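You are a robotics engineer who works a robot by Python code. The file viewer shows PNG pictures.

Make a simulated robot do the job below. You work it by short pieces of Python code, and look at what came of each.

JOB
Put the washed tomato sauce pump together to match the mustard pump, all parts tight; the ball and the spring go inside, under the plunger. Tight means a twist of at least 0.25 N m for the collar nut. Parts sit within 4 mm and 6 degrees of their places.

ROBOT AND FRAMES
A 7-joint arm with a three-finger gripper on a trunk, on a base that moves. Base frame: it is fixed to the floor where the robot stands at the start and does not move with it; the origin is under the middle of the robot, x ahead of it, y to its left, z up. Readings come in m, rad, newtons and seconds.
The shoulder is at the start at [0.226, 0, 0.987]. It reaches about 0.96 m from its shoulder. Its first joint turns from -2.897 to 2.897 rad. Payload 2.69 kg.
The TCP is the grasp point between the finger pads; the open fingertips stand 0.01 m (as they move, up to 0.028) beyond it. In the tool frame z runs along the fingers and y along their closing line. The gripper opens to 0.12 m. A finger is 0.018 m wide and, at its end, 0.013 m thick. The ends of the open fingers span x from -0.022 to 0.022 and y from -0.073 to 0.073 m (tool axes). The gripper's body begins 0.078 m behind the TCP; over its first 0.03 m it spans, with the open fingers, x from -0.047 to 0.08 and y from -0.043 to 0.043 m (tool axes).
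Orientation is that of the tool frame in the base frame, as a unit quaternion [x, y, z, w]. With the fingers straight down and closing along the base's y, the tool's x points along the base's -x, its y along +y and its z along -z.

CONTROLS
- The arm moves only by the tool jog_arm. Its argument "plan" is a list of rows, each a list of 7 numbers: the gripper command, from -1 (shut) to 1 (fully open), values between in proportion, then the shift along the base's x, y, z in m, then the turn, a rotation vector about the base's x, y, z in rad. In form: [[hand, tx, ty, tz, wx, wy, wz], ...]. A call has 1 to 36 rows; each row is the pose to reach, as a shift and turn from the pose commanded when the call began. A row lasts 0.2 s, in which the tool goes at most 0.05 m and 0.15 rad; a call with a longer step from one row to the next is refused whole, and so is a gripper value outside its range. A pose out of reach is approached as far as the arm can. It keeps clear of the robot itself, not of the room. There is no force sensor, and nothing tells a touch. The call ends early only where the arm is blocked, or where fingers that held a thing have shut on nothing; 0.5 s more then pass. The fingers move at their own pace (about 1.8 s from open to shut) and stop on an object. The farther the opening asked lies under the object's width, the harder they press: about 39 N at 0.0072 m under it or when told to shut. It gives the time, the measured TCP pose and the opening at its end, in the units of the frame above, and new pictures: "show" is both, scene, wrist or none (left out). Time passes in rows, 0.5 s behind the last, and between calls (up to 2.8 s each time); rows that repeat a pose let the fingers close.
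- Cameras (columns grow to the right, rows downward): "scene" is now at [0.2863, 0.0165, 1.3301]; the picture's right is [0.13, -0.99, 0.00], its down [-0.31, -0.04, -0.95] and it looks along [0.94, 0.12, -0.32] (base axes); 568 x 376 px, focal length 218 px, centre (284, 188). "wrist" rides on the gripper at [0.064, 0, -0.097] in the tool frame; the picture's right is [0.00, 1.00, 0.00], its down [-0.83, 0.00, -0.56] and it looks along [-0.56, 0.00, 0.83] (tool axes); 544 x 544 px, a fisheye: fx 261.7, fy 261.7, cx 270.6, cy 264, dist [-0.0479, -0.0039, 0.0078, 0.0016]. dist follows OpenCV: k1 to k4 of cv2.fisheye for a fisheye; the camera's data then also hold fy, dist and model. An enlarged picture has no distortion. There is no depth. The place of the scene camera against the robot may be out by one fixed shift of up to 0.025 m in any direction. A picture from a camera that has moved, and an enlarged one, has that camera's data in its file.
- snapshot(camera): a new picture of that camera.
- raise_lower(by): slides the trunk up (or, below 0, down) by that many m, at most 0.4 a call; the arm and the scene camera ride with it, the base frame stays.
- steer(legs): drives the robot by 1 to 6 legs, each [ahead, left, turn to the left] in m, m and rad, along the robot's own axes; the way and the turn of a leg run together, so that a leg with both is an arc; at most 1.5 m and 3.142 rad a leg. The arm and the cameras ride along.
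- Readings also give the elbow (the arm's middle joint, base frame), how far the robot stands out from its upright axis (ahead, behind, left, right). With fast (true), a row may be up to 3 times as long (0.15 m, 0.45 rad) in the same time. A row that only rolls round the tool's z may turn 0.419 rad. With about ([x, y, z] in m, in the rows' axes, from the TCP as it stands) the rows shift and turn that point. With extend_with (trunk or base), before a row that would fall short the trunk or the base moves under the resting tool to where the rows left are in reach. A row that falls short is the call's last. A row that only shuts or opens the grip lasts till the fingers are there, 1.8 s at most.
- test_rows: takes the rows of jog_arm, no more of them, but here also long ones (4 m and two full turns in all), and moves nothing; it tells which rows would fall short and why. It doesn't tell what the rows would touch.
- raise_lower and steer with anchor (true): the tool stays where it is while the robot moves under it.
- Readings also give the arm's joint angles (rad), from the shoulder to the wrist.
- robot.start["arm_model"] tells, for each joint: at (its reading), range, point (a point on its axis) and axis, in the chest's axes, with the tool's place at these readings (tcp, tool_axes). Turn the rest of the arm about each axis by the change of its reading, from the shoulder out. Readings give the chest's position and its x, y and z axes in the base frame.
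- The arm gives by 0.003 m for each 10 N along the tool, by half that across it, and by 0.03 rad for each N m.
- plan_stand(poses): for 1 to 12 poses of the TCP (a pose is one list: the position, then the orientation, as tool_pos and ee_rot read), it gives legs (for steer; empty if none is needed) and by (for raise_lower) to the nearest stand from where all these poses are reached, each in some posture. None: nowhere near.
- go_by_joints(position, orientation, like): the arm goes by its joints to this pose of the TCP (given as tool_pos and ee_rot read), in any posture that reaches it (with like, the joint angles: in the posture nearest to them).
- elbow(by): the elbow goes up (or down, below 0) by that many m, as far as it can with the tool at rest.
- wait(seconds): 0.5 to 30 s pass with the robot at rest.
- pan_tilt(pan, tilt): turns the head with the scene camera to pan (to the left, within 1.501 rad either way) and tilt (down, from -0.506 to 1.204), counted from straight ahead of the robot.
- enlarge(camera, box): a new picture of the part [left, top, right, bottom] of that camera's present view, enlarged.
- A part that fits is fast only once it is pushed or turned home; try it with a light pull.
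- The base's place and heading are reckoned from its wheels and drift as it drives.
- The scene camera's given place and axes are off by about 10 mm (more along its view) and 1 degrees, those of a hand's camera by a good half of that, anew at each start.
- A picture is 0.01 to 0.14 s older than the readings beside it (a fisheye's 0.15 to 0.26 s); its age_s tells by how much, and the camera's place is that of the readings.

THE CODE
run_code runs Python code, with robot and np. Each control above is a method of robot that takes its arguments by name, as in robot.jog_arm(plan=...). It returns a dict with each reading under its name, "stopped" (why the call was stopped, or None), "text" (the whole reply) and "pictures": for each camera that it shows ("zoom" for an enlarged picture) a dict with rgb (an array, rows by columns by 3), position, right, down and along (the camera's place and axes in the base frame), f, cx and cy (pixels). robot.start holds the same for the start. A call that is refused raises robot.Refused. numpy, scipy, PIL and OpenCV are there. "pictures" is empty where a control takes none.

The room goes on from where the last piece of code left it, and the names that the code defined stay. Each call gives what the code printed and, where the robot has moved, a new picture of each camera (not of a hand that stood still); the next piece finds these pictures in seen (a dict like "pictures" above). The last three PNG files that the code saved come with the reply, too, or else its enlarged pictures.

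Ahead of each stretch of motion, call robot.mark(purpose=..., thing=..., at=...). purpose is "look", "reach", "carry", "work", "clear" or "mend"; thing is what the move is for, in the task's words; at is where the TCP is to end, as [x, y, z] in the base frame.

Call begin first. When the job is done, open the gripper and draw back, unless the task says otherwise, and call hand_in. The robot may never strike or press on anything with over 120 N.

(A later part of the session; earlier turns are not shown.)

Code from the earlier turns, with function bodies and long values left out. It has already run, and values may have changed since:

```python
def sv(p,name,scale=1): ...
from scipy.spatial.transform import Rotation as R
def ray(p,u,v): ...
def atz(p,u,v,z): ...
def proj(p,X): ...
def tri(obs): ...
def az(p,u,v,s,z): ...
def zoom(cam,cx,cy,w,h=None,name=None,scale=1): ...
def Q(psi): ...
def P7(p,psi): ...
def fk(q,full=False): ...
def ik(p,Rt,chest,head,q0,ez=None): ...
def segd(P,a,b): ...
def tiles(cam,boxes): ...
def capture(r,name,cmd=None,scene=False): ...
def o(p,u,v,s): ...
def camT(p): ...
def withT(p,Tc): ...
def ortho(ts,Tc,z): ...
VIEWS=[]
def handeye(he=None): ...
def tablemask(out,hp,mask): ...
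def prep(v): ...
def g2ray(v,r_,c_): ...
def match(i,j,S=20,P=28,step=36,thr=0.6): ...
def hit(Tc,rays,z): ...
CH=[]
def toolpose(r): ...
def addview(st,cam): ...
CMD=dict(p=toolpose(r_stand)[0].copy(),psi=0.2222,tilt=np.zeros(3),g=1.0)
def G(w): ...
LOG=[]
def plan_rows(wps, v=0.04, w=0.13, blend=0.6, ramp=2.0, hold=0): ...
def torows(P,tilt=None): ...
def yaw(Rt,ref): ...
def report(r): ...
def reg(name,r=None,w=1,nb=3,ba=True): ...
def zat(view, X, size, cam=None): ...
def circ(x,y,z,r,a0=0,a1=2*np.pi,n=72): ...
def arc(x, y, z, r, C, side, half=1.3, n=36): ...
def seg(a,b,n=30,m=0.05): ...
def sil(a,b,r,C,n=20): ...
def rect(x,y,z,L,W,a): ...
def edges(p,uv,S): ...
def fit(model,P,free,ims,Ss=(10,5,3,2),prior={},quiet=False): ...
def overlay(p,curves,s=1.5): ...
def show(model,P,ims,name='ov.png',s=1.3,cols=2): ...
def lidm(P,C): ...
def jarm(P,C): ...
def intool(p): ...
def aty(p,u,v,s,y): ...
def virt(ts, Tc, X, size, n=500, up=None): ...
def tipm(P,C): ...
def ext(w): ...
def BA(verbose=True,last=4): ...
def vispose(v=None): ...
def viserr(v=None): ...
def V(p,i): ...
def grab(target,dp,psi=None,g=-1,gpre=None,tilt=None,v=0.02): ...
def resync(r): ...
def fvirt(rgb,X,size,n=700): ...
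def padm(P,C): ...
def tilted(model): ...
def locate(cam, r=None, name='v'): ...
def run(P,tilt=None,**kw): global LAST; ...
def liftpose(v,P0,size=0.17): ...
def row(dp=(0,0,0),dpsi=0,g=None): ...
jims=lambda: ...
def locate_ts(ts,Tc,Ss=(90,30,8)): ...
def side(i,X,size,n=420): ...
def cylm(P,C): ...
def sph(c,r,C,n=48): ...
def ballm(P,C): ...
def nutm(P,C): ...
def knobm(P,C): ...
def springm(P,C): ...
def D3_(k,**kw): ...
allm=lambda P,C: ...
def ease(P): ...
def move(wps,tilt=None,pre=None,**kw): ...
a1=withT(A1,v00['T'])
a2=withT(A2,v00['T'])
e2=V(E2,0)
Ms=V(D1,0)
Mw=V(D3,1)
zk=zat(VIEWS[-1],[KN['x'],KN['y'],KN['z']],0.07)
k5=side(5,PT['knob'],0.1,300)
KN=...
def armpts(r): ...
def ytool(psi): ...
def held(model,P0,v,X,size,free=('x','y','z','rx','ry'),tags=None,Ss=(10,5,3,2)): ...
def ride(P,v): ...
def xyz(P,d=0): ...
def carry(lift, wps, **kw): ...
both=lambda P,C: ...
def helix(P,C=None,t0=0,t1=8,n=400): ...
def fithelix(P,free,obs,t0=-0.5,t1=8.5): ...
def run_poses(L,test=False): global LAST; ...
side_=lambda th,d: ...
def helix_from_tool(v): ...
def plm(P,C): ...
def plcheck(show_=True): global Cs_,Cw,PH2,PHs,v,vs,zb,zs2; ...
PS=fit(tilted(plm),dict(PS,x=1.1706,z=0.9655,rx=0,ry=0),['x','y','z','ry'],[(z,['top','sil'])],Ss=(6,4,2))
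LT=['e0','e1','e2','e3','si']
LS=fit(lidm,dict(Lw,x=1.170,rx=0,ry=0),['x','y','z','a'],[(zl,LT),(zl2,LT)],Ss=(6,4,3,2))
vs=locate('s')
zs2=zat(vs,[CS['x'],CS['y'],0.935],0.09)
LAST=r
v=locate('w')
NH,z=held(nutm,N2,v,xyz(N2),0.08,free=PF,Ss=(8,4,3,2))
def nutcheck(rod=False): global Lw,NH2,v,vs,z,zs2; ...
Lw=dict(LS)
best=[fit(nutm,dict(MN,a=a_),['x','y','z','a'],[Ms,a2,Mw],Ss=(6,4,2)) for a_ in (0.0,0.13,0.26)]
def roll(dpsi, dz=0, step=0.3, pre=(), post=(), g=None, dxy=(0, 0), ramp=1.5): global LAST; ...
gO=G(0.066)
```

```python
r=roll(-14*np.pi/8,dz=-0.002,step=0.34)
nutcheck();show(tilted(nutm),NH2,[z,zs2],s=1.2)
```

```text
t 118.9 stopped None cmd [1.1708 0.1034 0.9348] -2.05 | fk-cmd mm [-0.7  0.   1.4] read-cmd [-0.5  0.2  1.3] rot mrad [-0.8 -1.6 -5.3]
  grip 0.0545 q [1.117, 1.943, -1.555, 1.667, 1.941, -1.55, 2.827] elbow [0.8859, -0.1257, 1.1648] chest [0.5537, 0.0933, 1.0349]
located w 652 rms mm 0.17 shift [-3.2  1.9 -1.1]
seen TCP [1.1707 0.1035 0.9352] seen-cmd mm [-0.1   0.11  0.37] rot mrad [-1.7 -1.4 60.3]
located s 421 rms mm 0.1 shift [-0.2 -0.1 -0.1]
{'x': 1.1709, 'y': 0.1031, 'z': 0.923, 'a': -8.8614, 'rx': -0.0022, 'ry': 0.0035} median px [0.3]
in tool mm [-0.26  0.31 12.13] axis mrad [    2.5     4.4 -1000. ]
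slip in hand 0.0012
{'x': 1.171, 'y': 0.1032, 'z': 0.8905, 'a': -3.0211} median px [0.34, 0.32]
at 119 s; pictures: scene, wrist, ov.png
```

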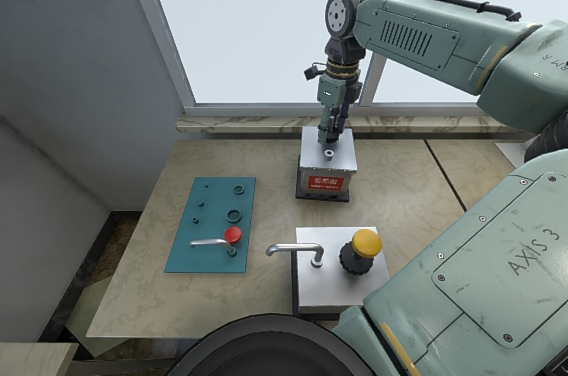

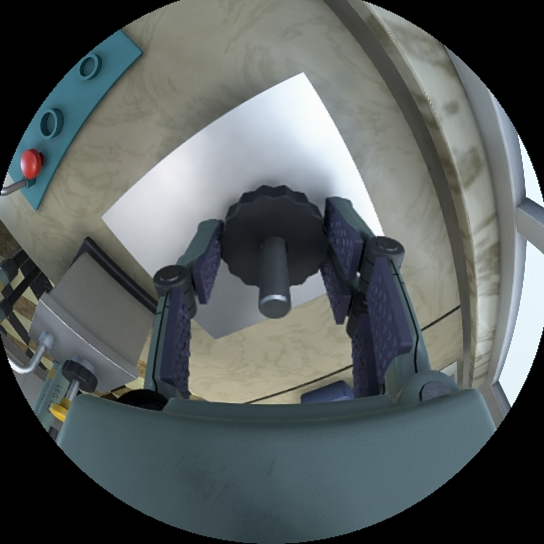

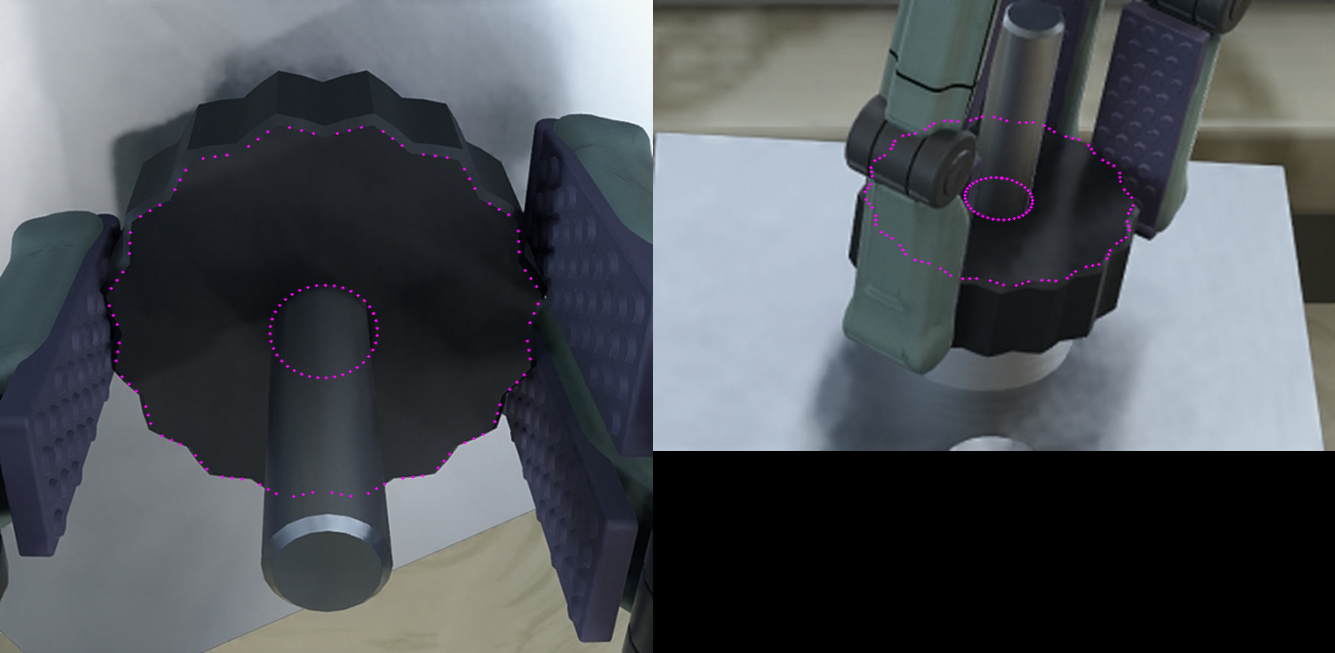

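```python
ML=dict(LS,x=0.8544,y=0.0277,z=0.8908,a=0.222+np.pi/2)
zm=zat(vs,[0.85,0.05,0.9],0.17)
for ims_ in ([Ms,a2,Mw],[Ms,Mw],[Ms,a2],[a2,Mw]):
    ML=fit(lidm,ML,['x','y','z','a'],[(i,['e0','e1','e2','e3']) for i in ims_],Ss=(6,4,2))
    MN=fit(nutm,best[0],['x','y','z','a'],[(i,['rim']) for i in ims_],Ss=(3,2));print('  nut over lid',round((MN['z']-ML['z'])*1000,2))
print('tomato',(NH2['z']-Lw['z'])*1000)
MK=fit(knobm,dict(KN,x=0.8544,y=0.0277,z=0.981),['x','y','z'],[(Ms,['top','bot']),(a2,['top','bot','hub']),(Mw,['top','bot','hub'])],Ss=(6,4,2))
MK2=fit(knobm,MK,['x','y','r','d1','d2','h','rh'],[(Ms,['top','bot']),(a2,['top','bot','hub']),(Mw,['top','bot','hub'])],Ss=(4,2))
show(lambda P,C:knobm(MK2,C)+nutm(MN,C)+lidm(ML,C)[:4],None,[Ms,a2,Mw,zm])
```

```text
{'x': 0.8546, 'y': 0.0276, 'z': 0.8908, 'a': 1.7949} median px [0.19, 0.28, 0.41]
{'x': 0.8544, 'y': 0.0277, 'z': 0.9211, 'a': 0.0289} median px [0.43, 0.16, 0.44]
  nut over lid 30.27
{'x': 0.8545, 'y': 0.0277, 'z': 0.8908, 'a': 1.795} median px [0.15, 0.48]
{'x': 0.8545, 'y': 0.0277, 'z': 0.9212, 'a': 0.0294} median px [0.33, 0.42]
  nut over lid 30.3
{'x': 0.8546, 'y': 0.0276, 'z': 0.8906, 'a': 1.7949} median px [0.2, 0.23]
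{'x': 0.8546, 'y': 0.0277, 'z': 0.9209, 'a': 0.0297} median px [0.34, 0.14]
  nut over lid 30.32
{'x': 0.8544, 'y': 0.0275, 'z': 0.8908, 'a': 1.7961} median px [0.18, 0.38]
{'x': 0.8543, 'y': 0.0276, 'z': 0.9211, 'a': 0.0283} median px [0.16, 0.43]
  nut over lid 30.27
tomato 32.54160104893178
{'x': 0.8544, 'y': 0.0279, 'z': 0.9817} median px [0.47, 0.3, 0.23]
{'x': 0.8544, 'y': 0.0279, 'r': 0.0205, 'd1': 0.002, 'd2': 0.0119, 'h': 0.0276, 'rh': 0.0107} median px [0.32, 0.24, 0.15]
at 119 s; pictures: ov.png
```

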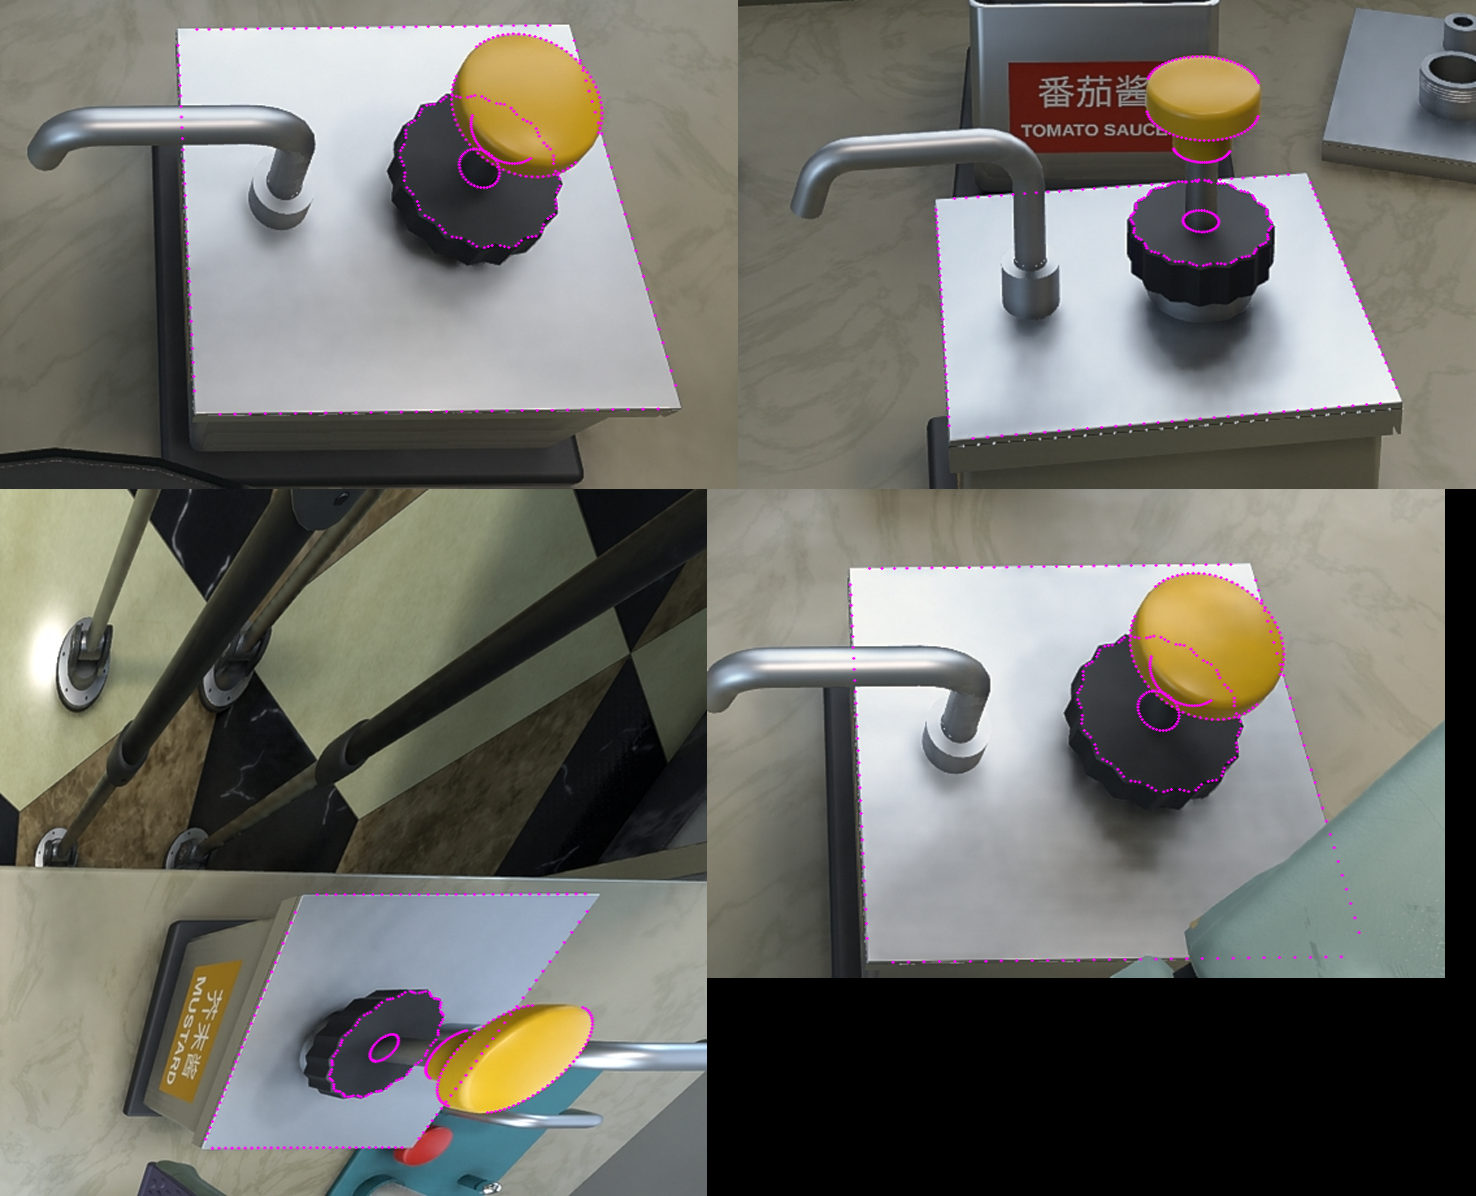

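```python
r=roll(12*np.pi/8,step=0.40,pre=[(gO,0)],dz=0.0004,post=[(gO,0),(-1,0)]);NH['_a']-=12*np.pi/8
assert not r['stopped'] and 0.05<r['grip_width']<0.058
r=roll(-12*np.pi/8,dz=-0.0017,step=0.3)
nutcheck();show(tilted(nutm),NH2,[z,zs2],s=1.2);print('over lid',(NH2['z']-Lw['z'])*1000)
```

```text
t 123.7 stopped None cmd [1.1708 0.1034 0.9352] 2.6624 | fk-cmd mm [-0.6  0.3  0.5] read-cmd [-0.2  0.5  1.1] rot mrad [-1.9  2.9 -0.6]
  grip 0.0538 q [1.091, 1.737, -1.374, 1.663, 1.758, -1.752, -1.834] elbow [0.9035, -0.1364, 1.0974] chest [0.5538, 0.0934, 1.035]
t 127.7 stopped None cmd [1.1708 0.1034 0.9335] -2.05 | fk-cmd mm [-0.8  0.2  0.6] read-cmd [-0.1 -1.   1.4] rot mrad [-1.4 -2.3 -3.7]
  grip 0.0538 q [1.117, 1.95, -1.566, 1.67, 1.946, -1.538, 2.824] elbow [0.888, -0.1217, 1.1694] chest [0.554, 0.0933, 1.0356]
located w 657 rms mm 0.18 shift [-2.2  1.5 -0.3]
seen TCP [1.1709 0.1037 0.9338] seen-cmd mm [0.11 0.35 0.32] rot mrad [-1.1 -3.2 47.4]
located s 422 rms mm 0.12 shift [-0.2 -0.  -0.3]
{'x': 1.1711, 'y': 0.1031, 'z': 0.9216, 'a': -13.5903, 'rx': -0.0013, 'ry': 0.0031} median px [0.29]
in tool mm [-0.49  0.39 12.25] axis mrad [    2.9     5.5 -1000. ]
slip in hand -0.0024
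{'x': 1.1711, 'y': 0.1032, 'z': 0.8906, 'a': -3.0216} median px [0.36, 0.31]
over lid 31.014368611688713
at 128 s; pictures: scene, wrist, ov.png
```

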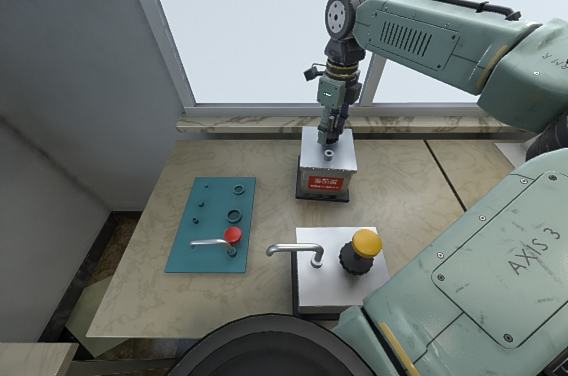

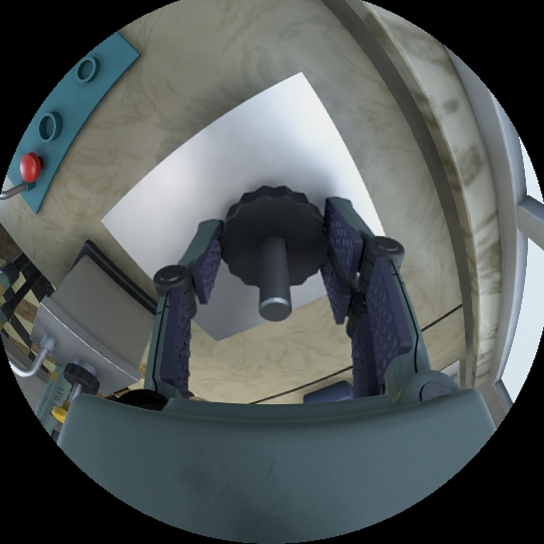

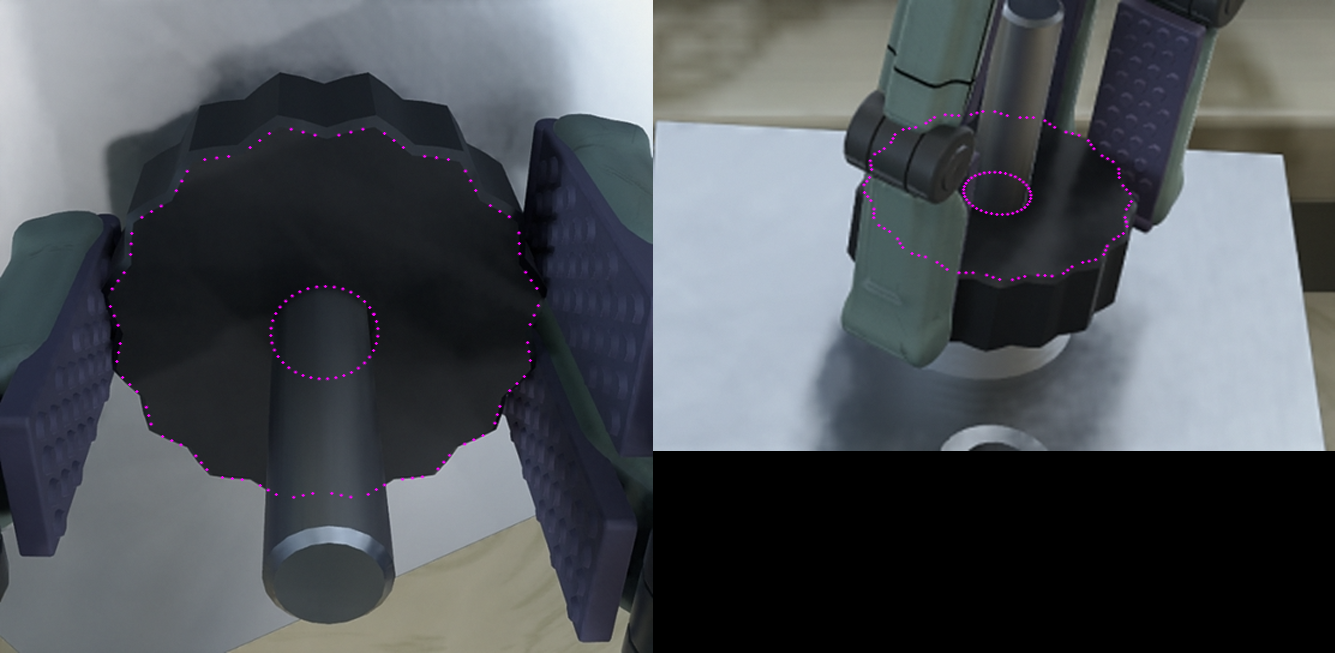

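```python
def lag(r):
    a=yaw(toolpose(r)[1],CMD['psi'])-CMD['psi'];b=yaw(R.from_quat(r['ee_rot']).as_matrix(),CMD['psi'])-CMD['psi'];return a,b
def lidyaw():
    zl2=zat(vs,[1.15,0.1,0.89],0.14);return fit(lidm,Lw,['x','y','a'],[(zl2,LT)],Ss=(10,5,3,2),quiet=True)['a']
r=roll(10*np.pi/8,step=0.40,pre=[(gO,0)],dz=0.0003,post=[(gO,0),(-1,0)]);NH['_a']-=10*np.pi/8
assert not r['stopped'] and 0.05<r['grip_width']<0.058
a0=lidyaw()
for d in (1.3,0.25,0.25,0.25,0.25):
    r=roll(-d,dz=-d*0.00032,step=0.25 if d>1 else 0.17);l=lag(r);a=lidyaw();print('>>> lag',np.round(l,4),'lid turned',round(a-a0,4))
    if r['stopped'] or l[0]>0.008 or abs(a-a0)>0.006: break
nutcheck();show(tilted(nutm),NH2,[z,zs2],s=1.2);print('over lid',(NH2['z']-Lw['z'])*1000)
```

```text
t 132.0 stopped None cmd [1.1708 0.1034 0.9338] 1.877 | fk-cmd mm [-0.3 -0.1 -0.6] read-cmd [ 0.3 -1.3  0.7] rot mrad [1.1 2.6 3.8]
  grip 0.0543 q [1.093, 1.731, -1.375, 1.665, 1.754, -1.749, -1.054] elbow [0.9052, -0.1333, 1.0997] chest [0.5542, 0.0932, 1.0361]
t 133.8 stopped None cmd [1.1708 0.1034 0.9334] 0.577 | fk-cmd mm [-0.6  0.1  0.2] read-cmd [ 0.5 -0.9  0.7] rot mrad [ 2.6 -0.9  3. ]
  grip 0.0543 q [1.108, 1.806, -1.44, 1.669, 1.82, -1.672, 0.232] elbow [0.9, -0.134, 1.1206] chest [0.5541, 0.0933, 1.0354]
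>>> lag [0.003  0.0032] lid turned -0.0011
t 134.7 stopped None cmd [1.1708 0.1034 0.9333] 0.327 | fk-cmd mm [-0.6 -0.5 -0.7] read-cmd [ 0.4 -0.8  0.7] rot mrad [ 3.8  0.1 -0.3]
  grip 0.0543 q [1.112, 1.827, -1.461, 1.669, 1.84, -1.649, 0.478] elbow [0.8977, -0.1308, 1.1288] chest [0.5542, 0.0932, 1.036]
>>> lag [-0.0003  0.0003] lid turned -0.0003
t 135.5 stopped None cmd [1.1708 0.1034 0.9332] 0.077 | fk-cmd mm [-0.6 -0.7  0.4] read-cmd [ 0.4 -0.8  0.7] rot mrad [ 1.8 -0.7  1.7]
  grip 0.0543 q [1.114, 1.848, -1.477, 1.669, 1.857, -1.632, 0.721] elbow [0.8926, -0.1334, 1.1362] chest [0.5541, 0.0933, 1.0351]
>>> lag [0.0017 0.001 ] lid turned -0.0018
t 136.5 stopped None cmd [1.1708 0.1034 0.9331] -0.173 | fk-cmd mm [-0.5  0.7  0.5] read-cmd [ 0.4 -0.8  0.7] rot mrad [ 4.1 -2.5 -2. ]
  grip 0.0543 q [1.115, 1.871, -1.497, 1.67, 1.878, -1.607, 0.97] elbow [0.8952, -0.1283, 1.1416] chest [0.5542, 0.0933, 1.0353]
>>> lag [-0.002  -0.0032] lid turned -0.0016
t 137.4 stopped None cmd [1.1708 0.1034 0.9331] -0.423 | fk-cmd mm [-0.5 -0.6  0.4] read-cmd [ 0.3 -0.7  0.7] rot mrad [ 1.6 -2.5  0. ]
  grip 0.0543 q [1.117, 1.883, -1.508, 1.67, 1.887, -1.597, 1.213] elbow [0.8934, -0.1291, 1.1479] chest [0.5542, 0.0933, 1.0353]
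>>> lag [0.     0.0019] lid turned 0.0016
located w 768 rms mm 0.16 shift [-0.8 -2.1 -0.7]
seen TCP [1.1703 0.103  0.9328] seen-cmd mm [-0.45 -0.43 -0.26] rot mrad [ 2.5 -2.  36.2]
located s 424 rms mm 0.1 shift [-0.  -0.  -0.3]
{'x': 1.171, 'y': 0.103, 'z': 0.9209, 'a': -15.9132, 'rx': -0.0032, 'ry': -0.0017} median px [0.27]
in tool mm [-0.62  0.27 11.92] axis mrad [    1.8     5.4 -1000. ]
slip in hand -0.0141
{'x': 1.1711, 'y': 0.1032, 'z': 0.8905, 'a': -3.0211} median px [0.22, 0.32]
over lid 30.373300584685015
at 137 s; pictures: scene, wrist, ov.png
```

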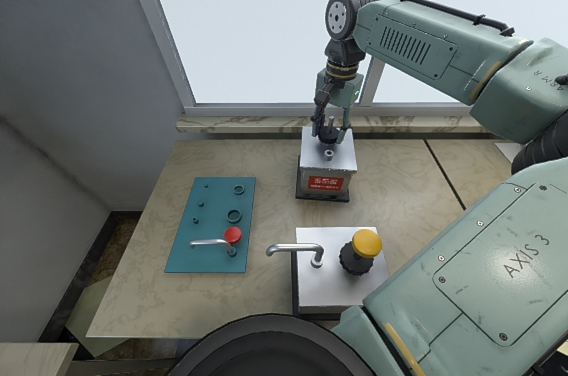

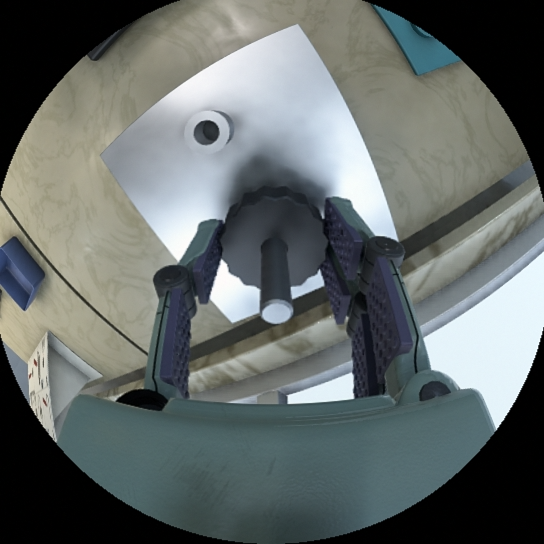

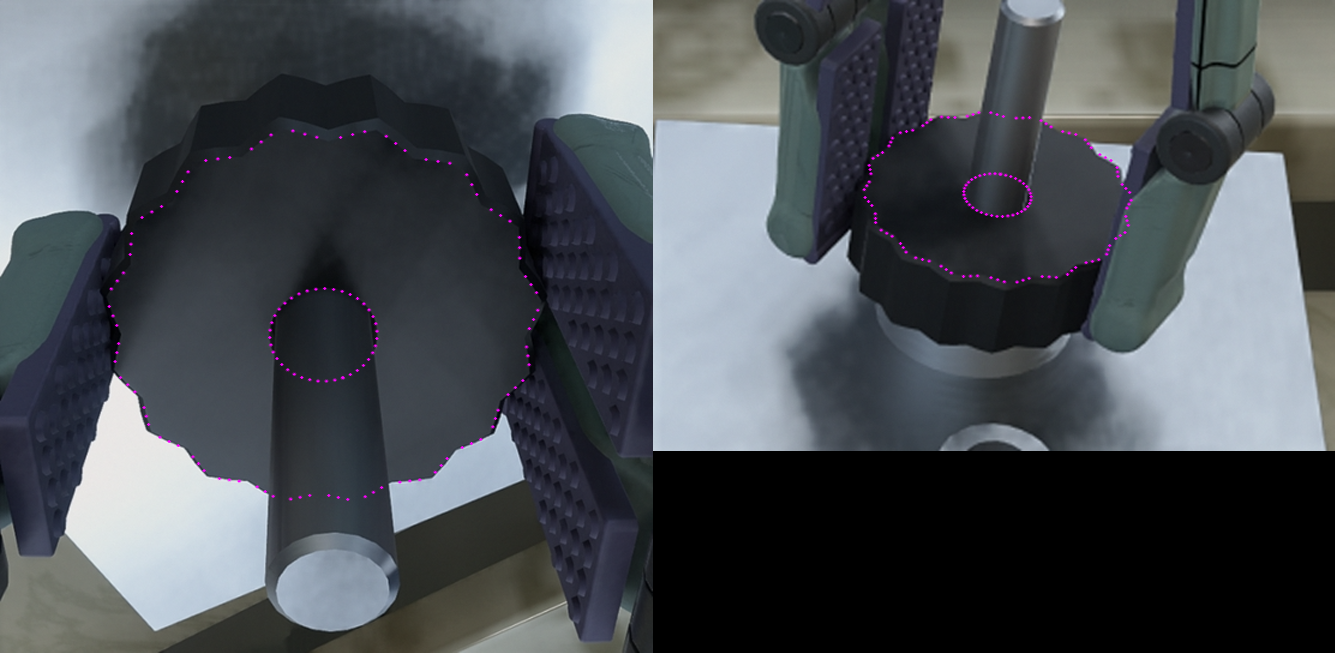

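```python
NH['_a']-=0.0141;NH['_t']=NH2['_t']
a0=lidyaw()
for d in (0.25,0.25,0.25,0.25):
    r=roll(-d,dz=-d*0.0002,step=0.17);l=lag(r);a=lidyaw();print('>>> lag',np.round(l,4),'lid turned',round(a-a0,4))
    if r['stopped'] or l[0]>0.008 or abs(a-a0)>0.006: break
nutcheck();show(tilted(nutm),NH2,[z,zs2],s=1.2);print('over lid',(NH2['z']-Lw['z'])*1000)
```

```text
t 138.2 stopped None cmd [1.1708 0.1034 0.933 ] -0.673 | fk-cmd mm [-0.6  0.2  0.4] read-cmd [ 0.3 -0.7  0.7] rot mrad [ 1.6 -1.8  0.1]
  grip 0.0543 q [1.117, 1.909, -1.531, 1.67, 1.911, -1.573, 1.456] elbow [0.8904, -0.1297, 1.1542] chest [0.554, 0.0918, 1.0344]
>>> lag [0.0001 0.0004] lid turned -0.0026
t 139.1 stopped None cmd [1.1708 0.1034 0.933 ] -0.923 | fk-cmd mm [-0.6 -0.4  0.2] read-cmd [ 0.4 -0.7  0.6] rot mrad [ 1.8 -1.9  2.6]
  grip 0.0543 q [1.117, 1.888, -1.513, 1.67, 1.892, -1.592, 1.709] elbow [0.8937, -0.1308, 1.1493] chest [0.5539, 0.0918, 1.0343]
>>> lag [0.0026 0.0029] lid turned -0.0033
t 140.1 stopped None cmd [1.1708 0.1034 0.9329] -1.173 | fk-cmd mm [-0.6 -0.3  0.4] read-cmd [0.  0.4 1.1] rot mrad [ 0.7 -1.8  7. ]
  grip 0.0543 q [1.117, 1.902, -1.525, 1.67, 1.904, -1.58, 1.951] elbow [0.892, -0.1295, 1.1528] chest [0.554, 0.0918, 1.0343]
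>>> lag [0.007  0.0064] lid turned -0.0043
t 141.2 stopped None cmd [1.1708 0.1034 0.9329] -1.423 | fk-cmd mm [-0.6 -1.5  0.5] read-cmd [-1.3 -1.1  0.5] rot mrad [-5.5 -1.7 14.9]
  grip 0.054 q [1.115, 1.878, -1.504, 1.67, 1.878, -1.607, 2.201] elbow [0.8933, -0.1294, 1.1453] chest [0.554, 0.0916, 1.0348]
>>> lag [0.0149 0.0136] lid turned -0.0104
located w 837 rms mm 0.18 shift [-0.8 -0.  -0.5]
seen TCP [1.1703 0.1023 0.9327] seen-cmd mm [-0.49 -1.07 -0.2 ] rot mrad [-3.  -2.2 29.1]
located s 418 rms mm 0.09 shift [-0.1 -0.2  0.3]
{'x': 1.1708, 'y': 0.1023, 'z': 0.9208, 'a': -16.8968, 'rx': -0.0021, 'ry': 0.0007} median px [0.32]
in tool mm [-0.02  0.45 11.87] axis mrad [   -1.4     2.7 -1000. ]
slip in hand 0.0234
{'x': 1.1708, 'y': 0.1023, 'z': 0.8906, 'a': -3.0303} median px [0.27, 0.28]
over lid 30.235059525976492
at 141 s; pictures: scene, wrist, ov.png
```

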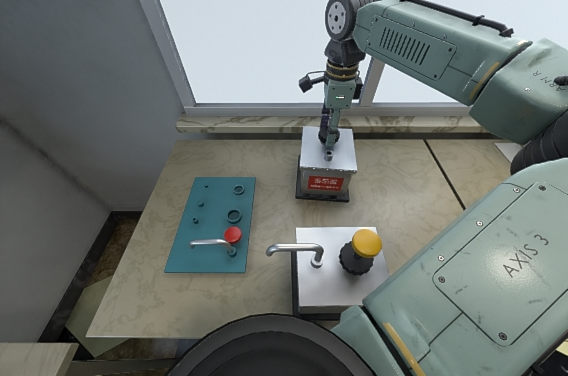

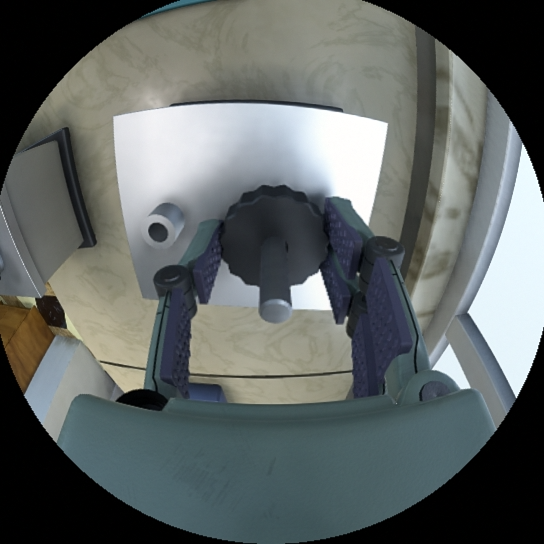

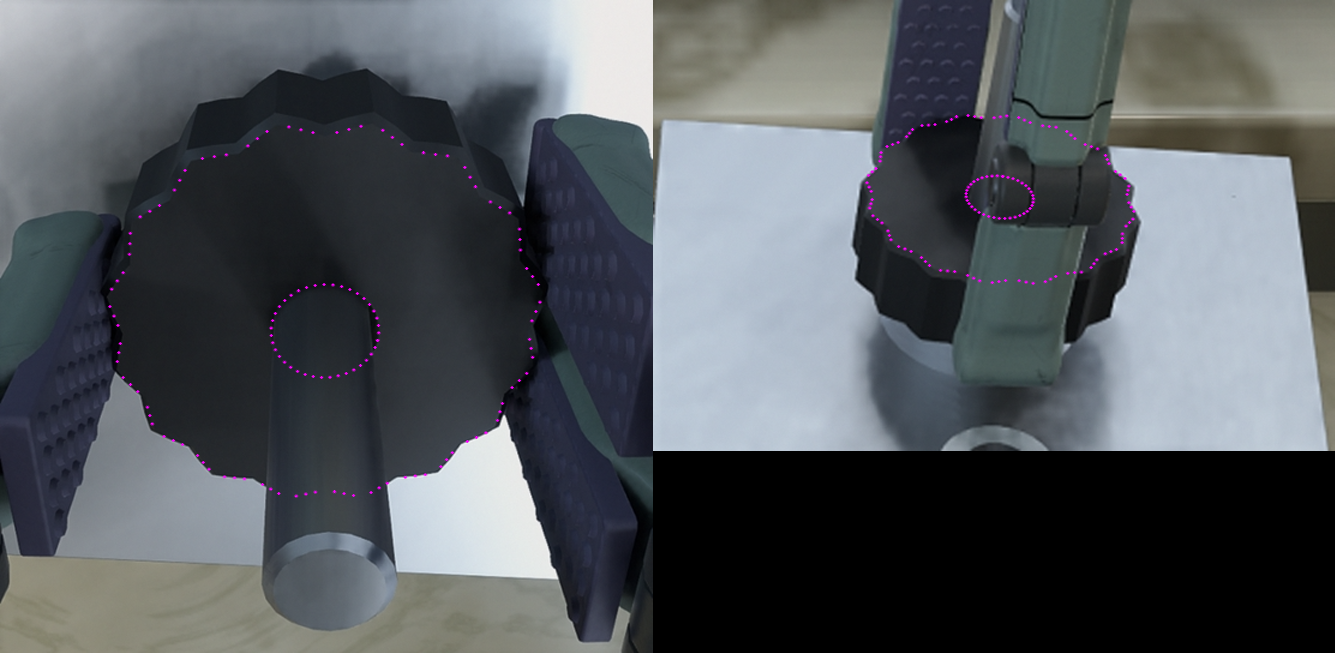

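```python
an0=NH2['a']-Lw['a']
r=roll(-0.12,step=0.08);print('lag',lag(r))
nutcheck();print('nut turned against the lid',NH2['a']-Lw['a']-an0,'over lid',(NH2['z']-Lw['z'])*1000)
zj=zat(vs,[1.11,0.1,0.84],0.22)
show(None,None,[z,zj],s=1.2)
```

```text
t 142.2 stopped None cmd [1.1708 0.1034 0.9329] -1.543 | fk-cmd mm [-1.6 -1.4 -0.3] read-cmd [-1.5 -0.9  0.4] rot mrad [-3.6  4.1 25. ]
  grip 0.054 q [1.115, 1.88, -1.508, 1.669, 1.885, -1.606, 2.309] elbow [0.8953, -0.1313, 1.1468] chest [0.5538, 0.0916, 1.0349]
lag (np.float64(0.024996514764519695), np.float64(0.02456894406853216))
located w 732 rms mm 0.16 shift [-0.1  0.2  0. ]
seen TCP [1.1699 0.1022 0.9326] seen-cmd mm [-0.85 -1.18 -0.26] rot mrad [-3.4  1.2 33.3]
located s 418 rms mm 0.11 shift [-0.1 -0.4  0.4]
{'x': 1.1706, 'y': 0.1019, 'z': 0.9207, 'a': -16.9555, 'rx': -0.0025, 'ry': 0.0012} median px [0.31]
in tool mm [-0.27  0.65 11.88] axis mrad [   -0.9     0.  -1000. ]
slip in hand 0.0806
{'x': 1.1707, 'y': 0.102, 'z': 0.8906, 'a': -3.0333} median px [0.28, 0.27]
nut turned against the lid -0.05570924514964304 over lid 30.091420225782596
at 142 s; pictures: scene, wrist, ov.png
```

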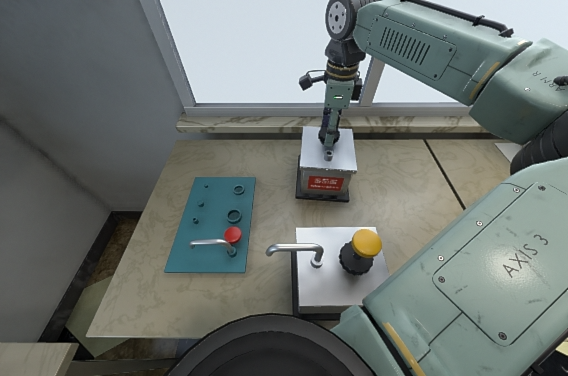

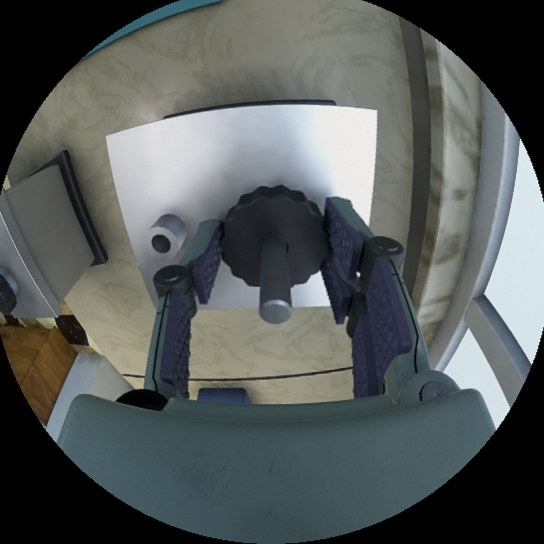

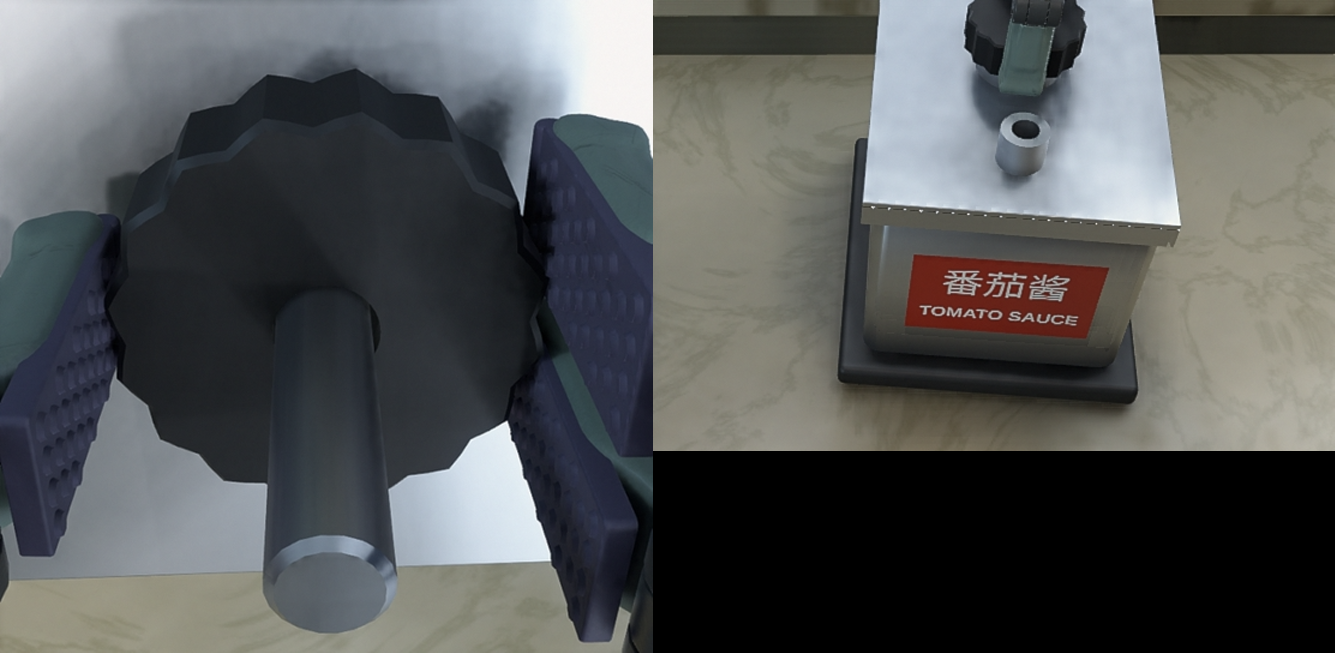

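```python
nut_rel=NH2['a']-Lw['a'];NUTF=dict(NH2,rx=0,ry=0)
robot.mark(purpose='clear',thing='collar nut',at=list(CMD['p']))
r=run([row(g=G(0.064))]);print('lag after letting go',lag(r))
nutcheck();print('nut turned back by',NH2['a']-Lw['a']-nut_rel);NUTF=dict(NH2,rx=0,ry=0)
zr=zat(v,[1.1707,0.102,0.95],0.07)
PS=fit(tilted(plm),dict(PS,x=1.1704,y=0.1023),['x','y','z','ry'],[(zr,['top','sil'])],Ss=(8,4,2));zr1=zr
psK=0.222;b=xyz(KN)-0.0009*ytool(psK);g=G(0.06)
robot.mark(purpose='reach',thing='plunger knob',at=[b[0],b[1],0.805])
p0=CMD['p'].copy()
r=move([([p0[0],p0[1],1.02],CMD['psi'],G(0.064)),([0.99,0.27,0.97],-0.25,g),([b[0],b[1],0.90],psK,g),([b[0],b[1],0.832],psK,g)],v=0.03,w=0.13,ramp=3)
v=locate('w');dp,dr=viserr(v);vs=locate('s')
z=zat(v,xyz(KN),0.08);K2_=fit(knobm,KN,['x','y','z'],[(z,['top','bot']),(zk,['top','bot']),k5],Ss=(4,3,2))
zs2=zat(vs,[1.17,0.102,0.935],0.09);zsp2=zat(v,[0.85,0.32,0.82],0.13)
show(lambda P,C:knobm(K2_,C)+tilted(plm)(PS,C)[:3],None,[z,zsp2,zs2,zr],s=1.3)
```

```text
t 142.7 stopped None cmd [1.1708 0.1034 0.9329] -1.543 | fk-cmd mm [-0.6 -0.6 -0.3] read-cmd [0.5 1.  0. ] rot mrad [-1.8  4.2 -1.3]
  grip 0.0635 q [1.112, 1.881, -1.51, 1.665, 1.887, -1.604, 2.334] elbow [0.8951, -0.1288, 1.1465] chest [0.554, 0.0918, 1.0349]
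lag after letting go (np.float64(-0.0013481564330590778), np.float64(0.0004905157920624958))
located w 695 rms mm 0.17 shift [-0.8  0.8  0.1]
seen TCP [1.1707 0.1035 0.9328] seen-cmd mm [-0.13  0.13 -0.06] rot mrad [-2.8  0.4 12.4]
located s 420 rms mm 0.11 shift [0.1 0.2 0.3]
{'x': 1.1705, 'y': 0.1033, 'z': 0.923, 'a': -17.0137, 'rx': -0.0048, 'ry': 0.0008} median px [0.94]
in tool mm [-0.19 -0.19  9.82] axis mrad [    1.9     0.6 -1000. ]
slip in hand 0.0433
{'x': 1.1707, 'y': 0.1021, 'z': 0.8906, 'a': -3.0327} median px [0.26, 0.26]
nut turned back by -0.05869422975426808
{'x': 1.1701, 'y': 0.1016, 'z': 0.9652, 'ry': 0.006} median px [0.16]
t 147.7 stopped None cmd [0.9006 0.292  0.832 ] 0.222 | fk-cmd mm [-0.5 -1.1 -0.3] read-cmd [ 0.5 -0.5  0.8] rot mrad [-4.5  3.3 -1.7]
  grip 0.0607 q [0.845, 1.705, -1.506, 2.459, 1.71, -1.511, 1.616] elbow [0.9626, -0.0655, 1.0844] chest [0.5543, 0.092, 1.0359]
located w 323 rms mm 0.21 shift [ 0.9 -0.7 -0. ]
seen TCP [0.9009 0.2906 0.8317] seen-cmd mm [ 0.26 -1.42 -0.28] rot mrad [-3.5  3.8  1.7]
located s 143 rms mm 0.11 shift [ 0.1 -0.  -0.5]
{'x': 0.9004, 'y': 0.2929, 'z': 0.7935} median px [1.47, 0.24, 0.18]
at 148 s; pictures: scene, wrist, ov.png
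```

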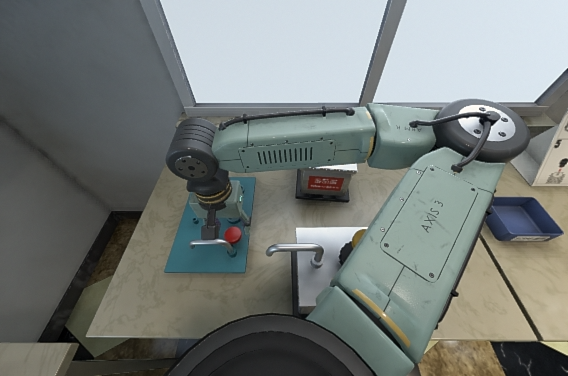

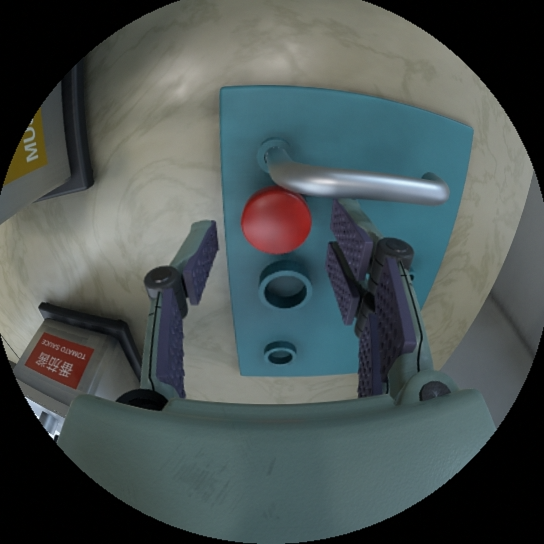

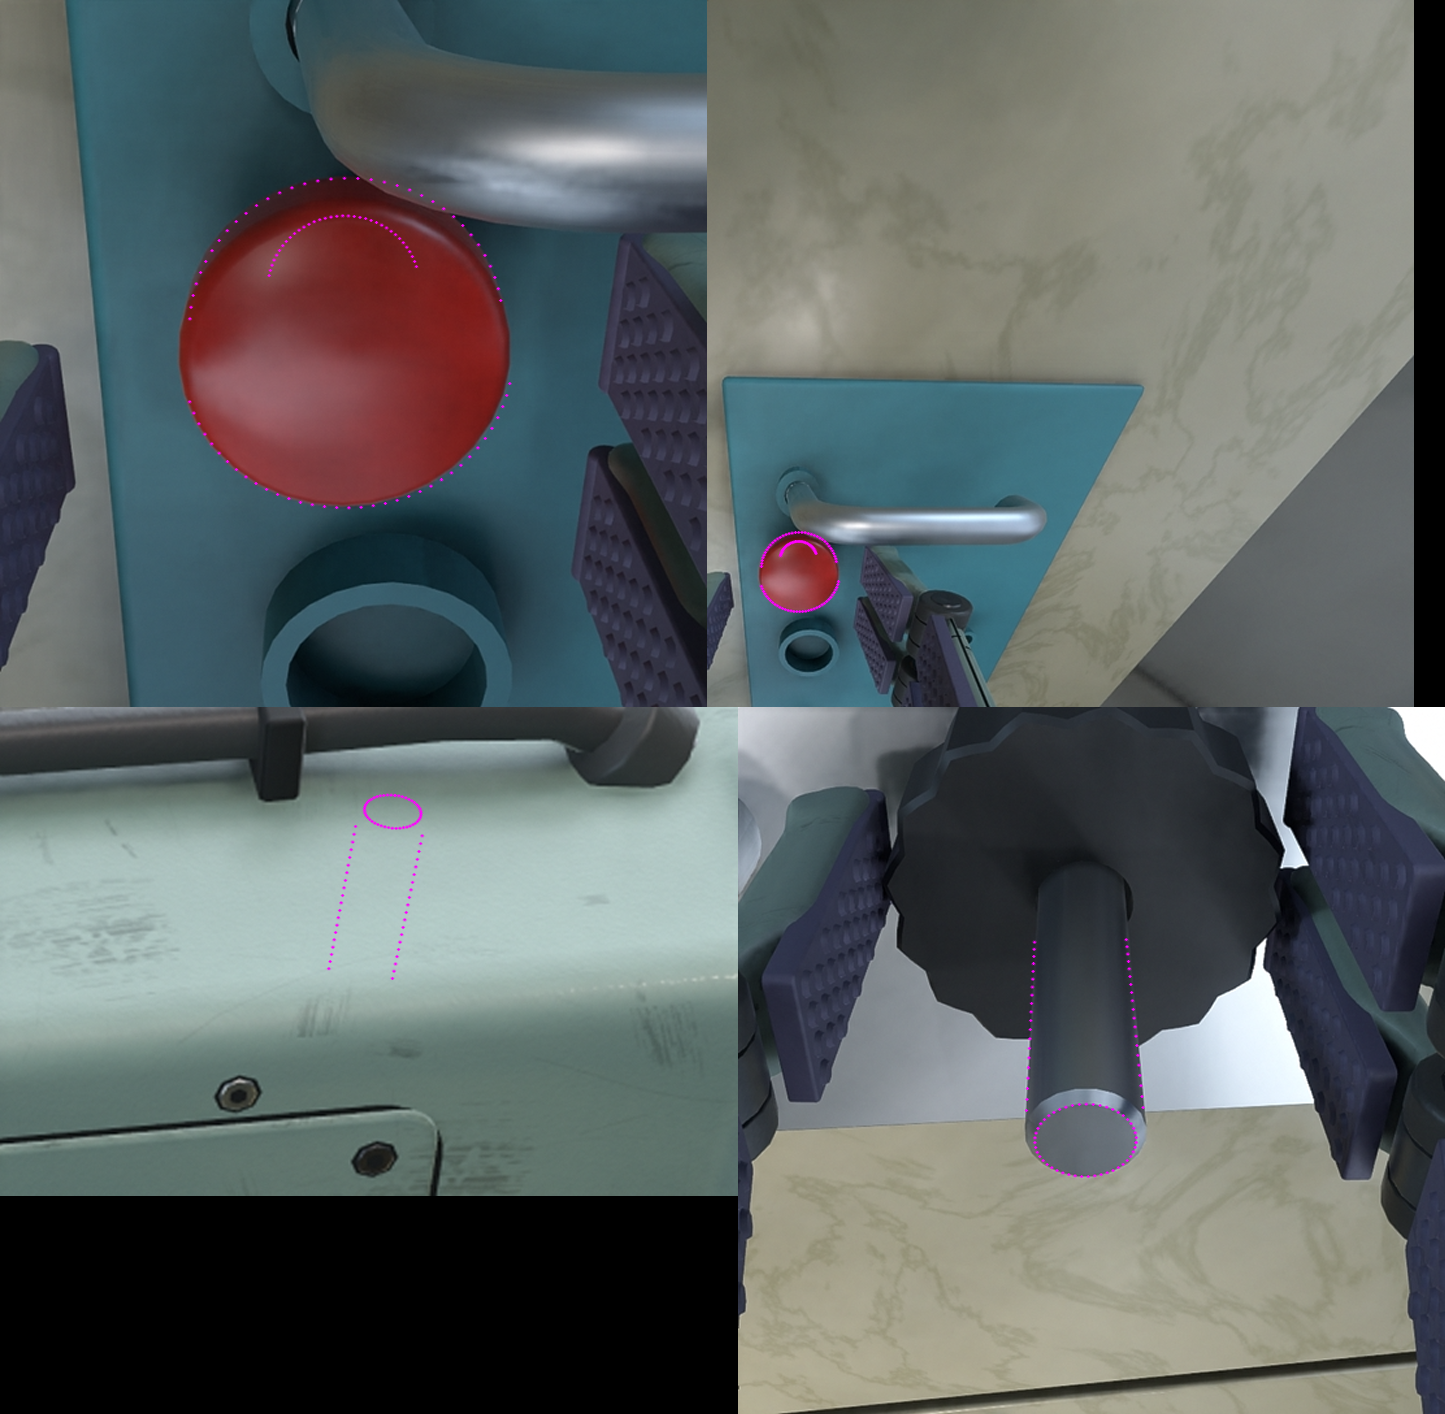

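```python
NUTF=fit(nutm,dict(NUTF,x=1.1707,y=0.102,z=0.9208,a=-16.9555),['x','y','z','a'],[(zr,['rim'])],Ss=(6,4,2));print('nut against lid changed by',NUTF['a']-Lw['a']-nut_rel)
def spm(P,C):
    c=np.array([P['x'],P['y'],P['z']]);e=np.array([np.cos(P['a']),np.sin(P['a']),0]);up=np.array([0,0,1.])
    t0=c+e*P['e0']-up*0.012;t1=c+e*P['e1']-up*P['d1']
    return [('up',s) for s in sil(c-up*0.018,c-up*0.043,P['r'],C)]+[('low',s) for s in sil(c-up*0.047,c-up*(P['h']-0.003),P['rl'],C,12)]+[('hor',s) for s in sil(c+e*0.02,c+e*0.062-up*P['sl'],P['r'],C)]+[('tip',s) for s in sil(t0,t1,P['r'],C,10)]+[('_bot',circ(P['x'],P['y'],P['z']-P['h'],P['rl'],n=24))]
SPO=dict(x=0.859,y=0.2835,z=0.831,a=0.222+np.pi/2,r=0.006,rl=0.0058,h=0.065,e0=0.079,e1=0.081,d1=0.02,sl=0.0,rx=0,ry=0)
vknob=v;sA=virt(v['ts'],v['T'],[0.85,0.32,0.815],0.14,600);sB=virt(VIEWS[7]['ts'],VIEWS[7]['T'],[0.85,0.32,0.81],0.13,600);sC=side(5,[0.85,0.31,0.80],0.13,400)
show(spm,SPO,[sA,sB,a1,e2,sC],cols=3,s=1.1)
tg=xyz(KN)-0.0009*ytool(psK);tg[2]=0.8045
robot.mark(purpose='reach',thing='plunger knob',at=list(tg))
r=grab(tg,np.array([0.0003,-0.0012,0]),gpre=G(0.053),v=0.01)
v=locate('w');dp,dr=viserr(v)
KH,z=held(knobm,KN,v,xyz(KN),0.08,free='xy',tags=['top','bot'],Ss=(8,4,3));show(knobm,KH,[z],'k.png',s=1.5)
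```

```text
{'x': 1.1705, 'y': 0.102, 'z': 0.9209, 'a': -16.9567} median px [0.29]
nut against lid changed by -0.00170039186758153
t 150.0 stopped None cmd [0.9003 0.2932 0.8045] 0.222 | fk-cmd mm [-0.7  0.1 -0.5] read-cmd [-0.8 -1.2 -0.6] rot mrad [-4.4  3.5  1. ]
  grip 0.0411 q [0.829, 1.67, -1.59, 2.461, 1.623, -1.485, 1.628] elbow [0.9636, -0.0628, 1.0728] chest [0.5543, 0.092, 1.0359]
located w 237 rms mm 0.16 shift [ 1.1 -1.  -0.2]
seen TCP [0.9006 0.2923 0.8038] seen-cmd mm [ 0.34 -0.94 -0.72] rot mrad [-4.6  4.5  0.9]
{'x': 0.9001, 'y': 0.2924} median px [0.77]
in tool mm [ 0.41  0.31 10.28] axis mrad [    5.4    -3.5 -1000. ]
at 150 s; pictures: scene, wrist, ov.png, k.png
```

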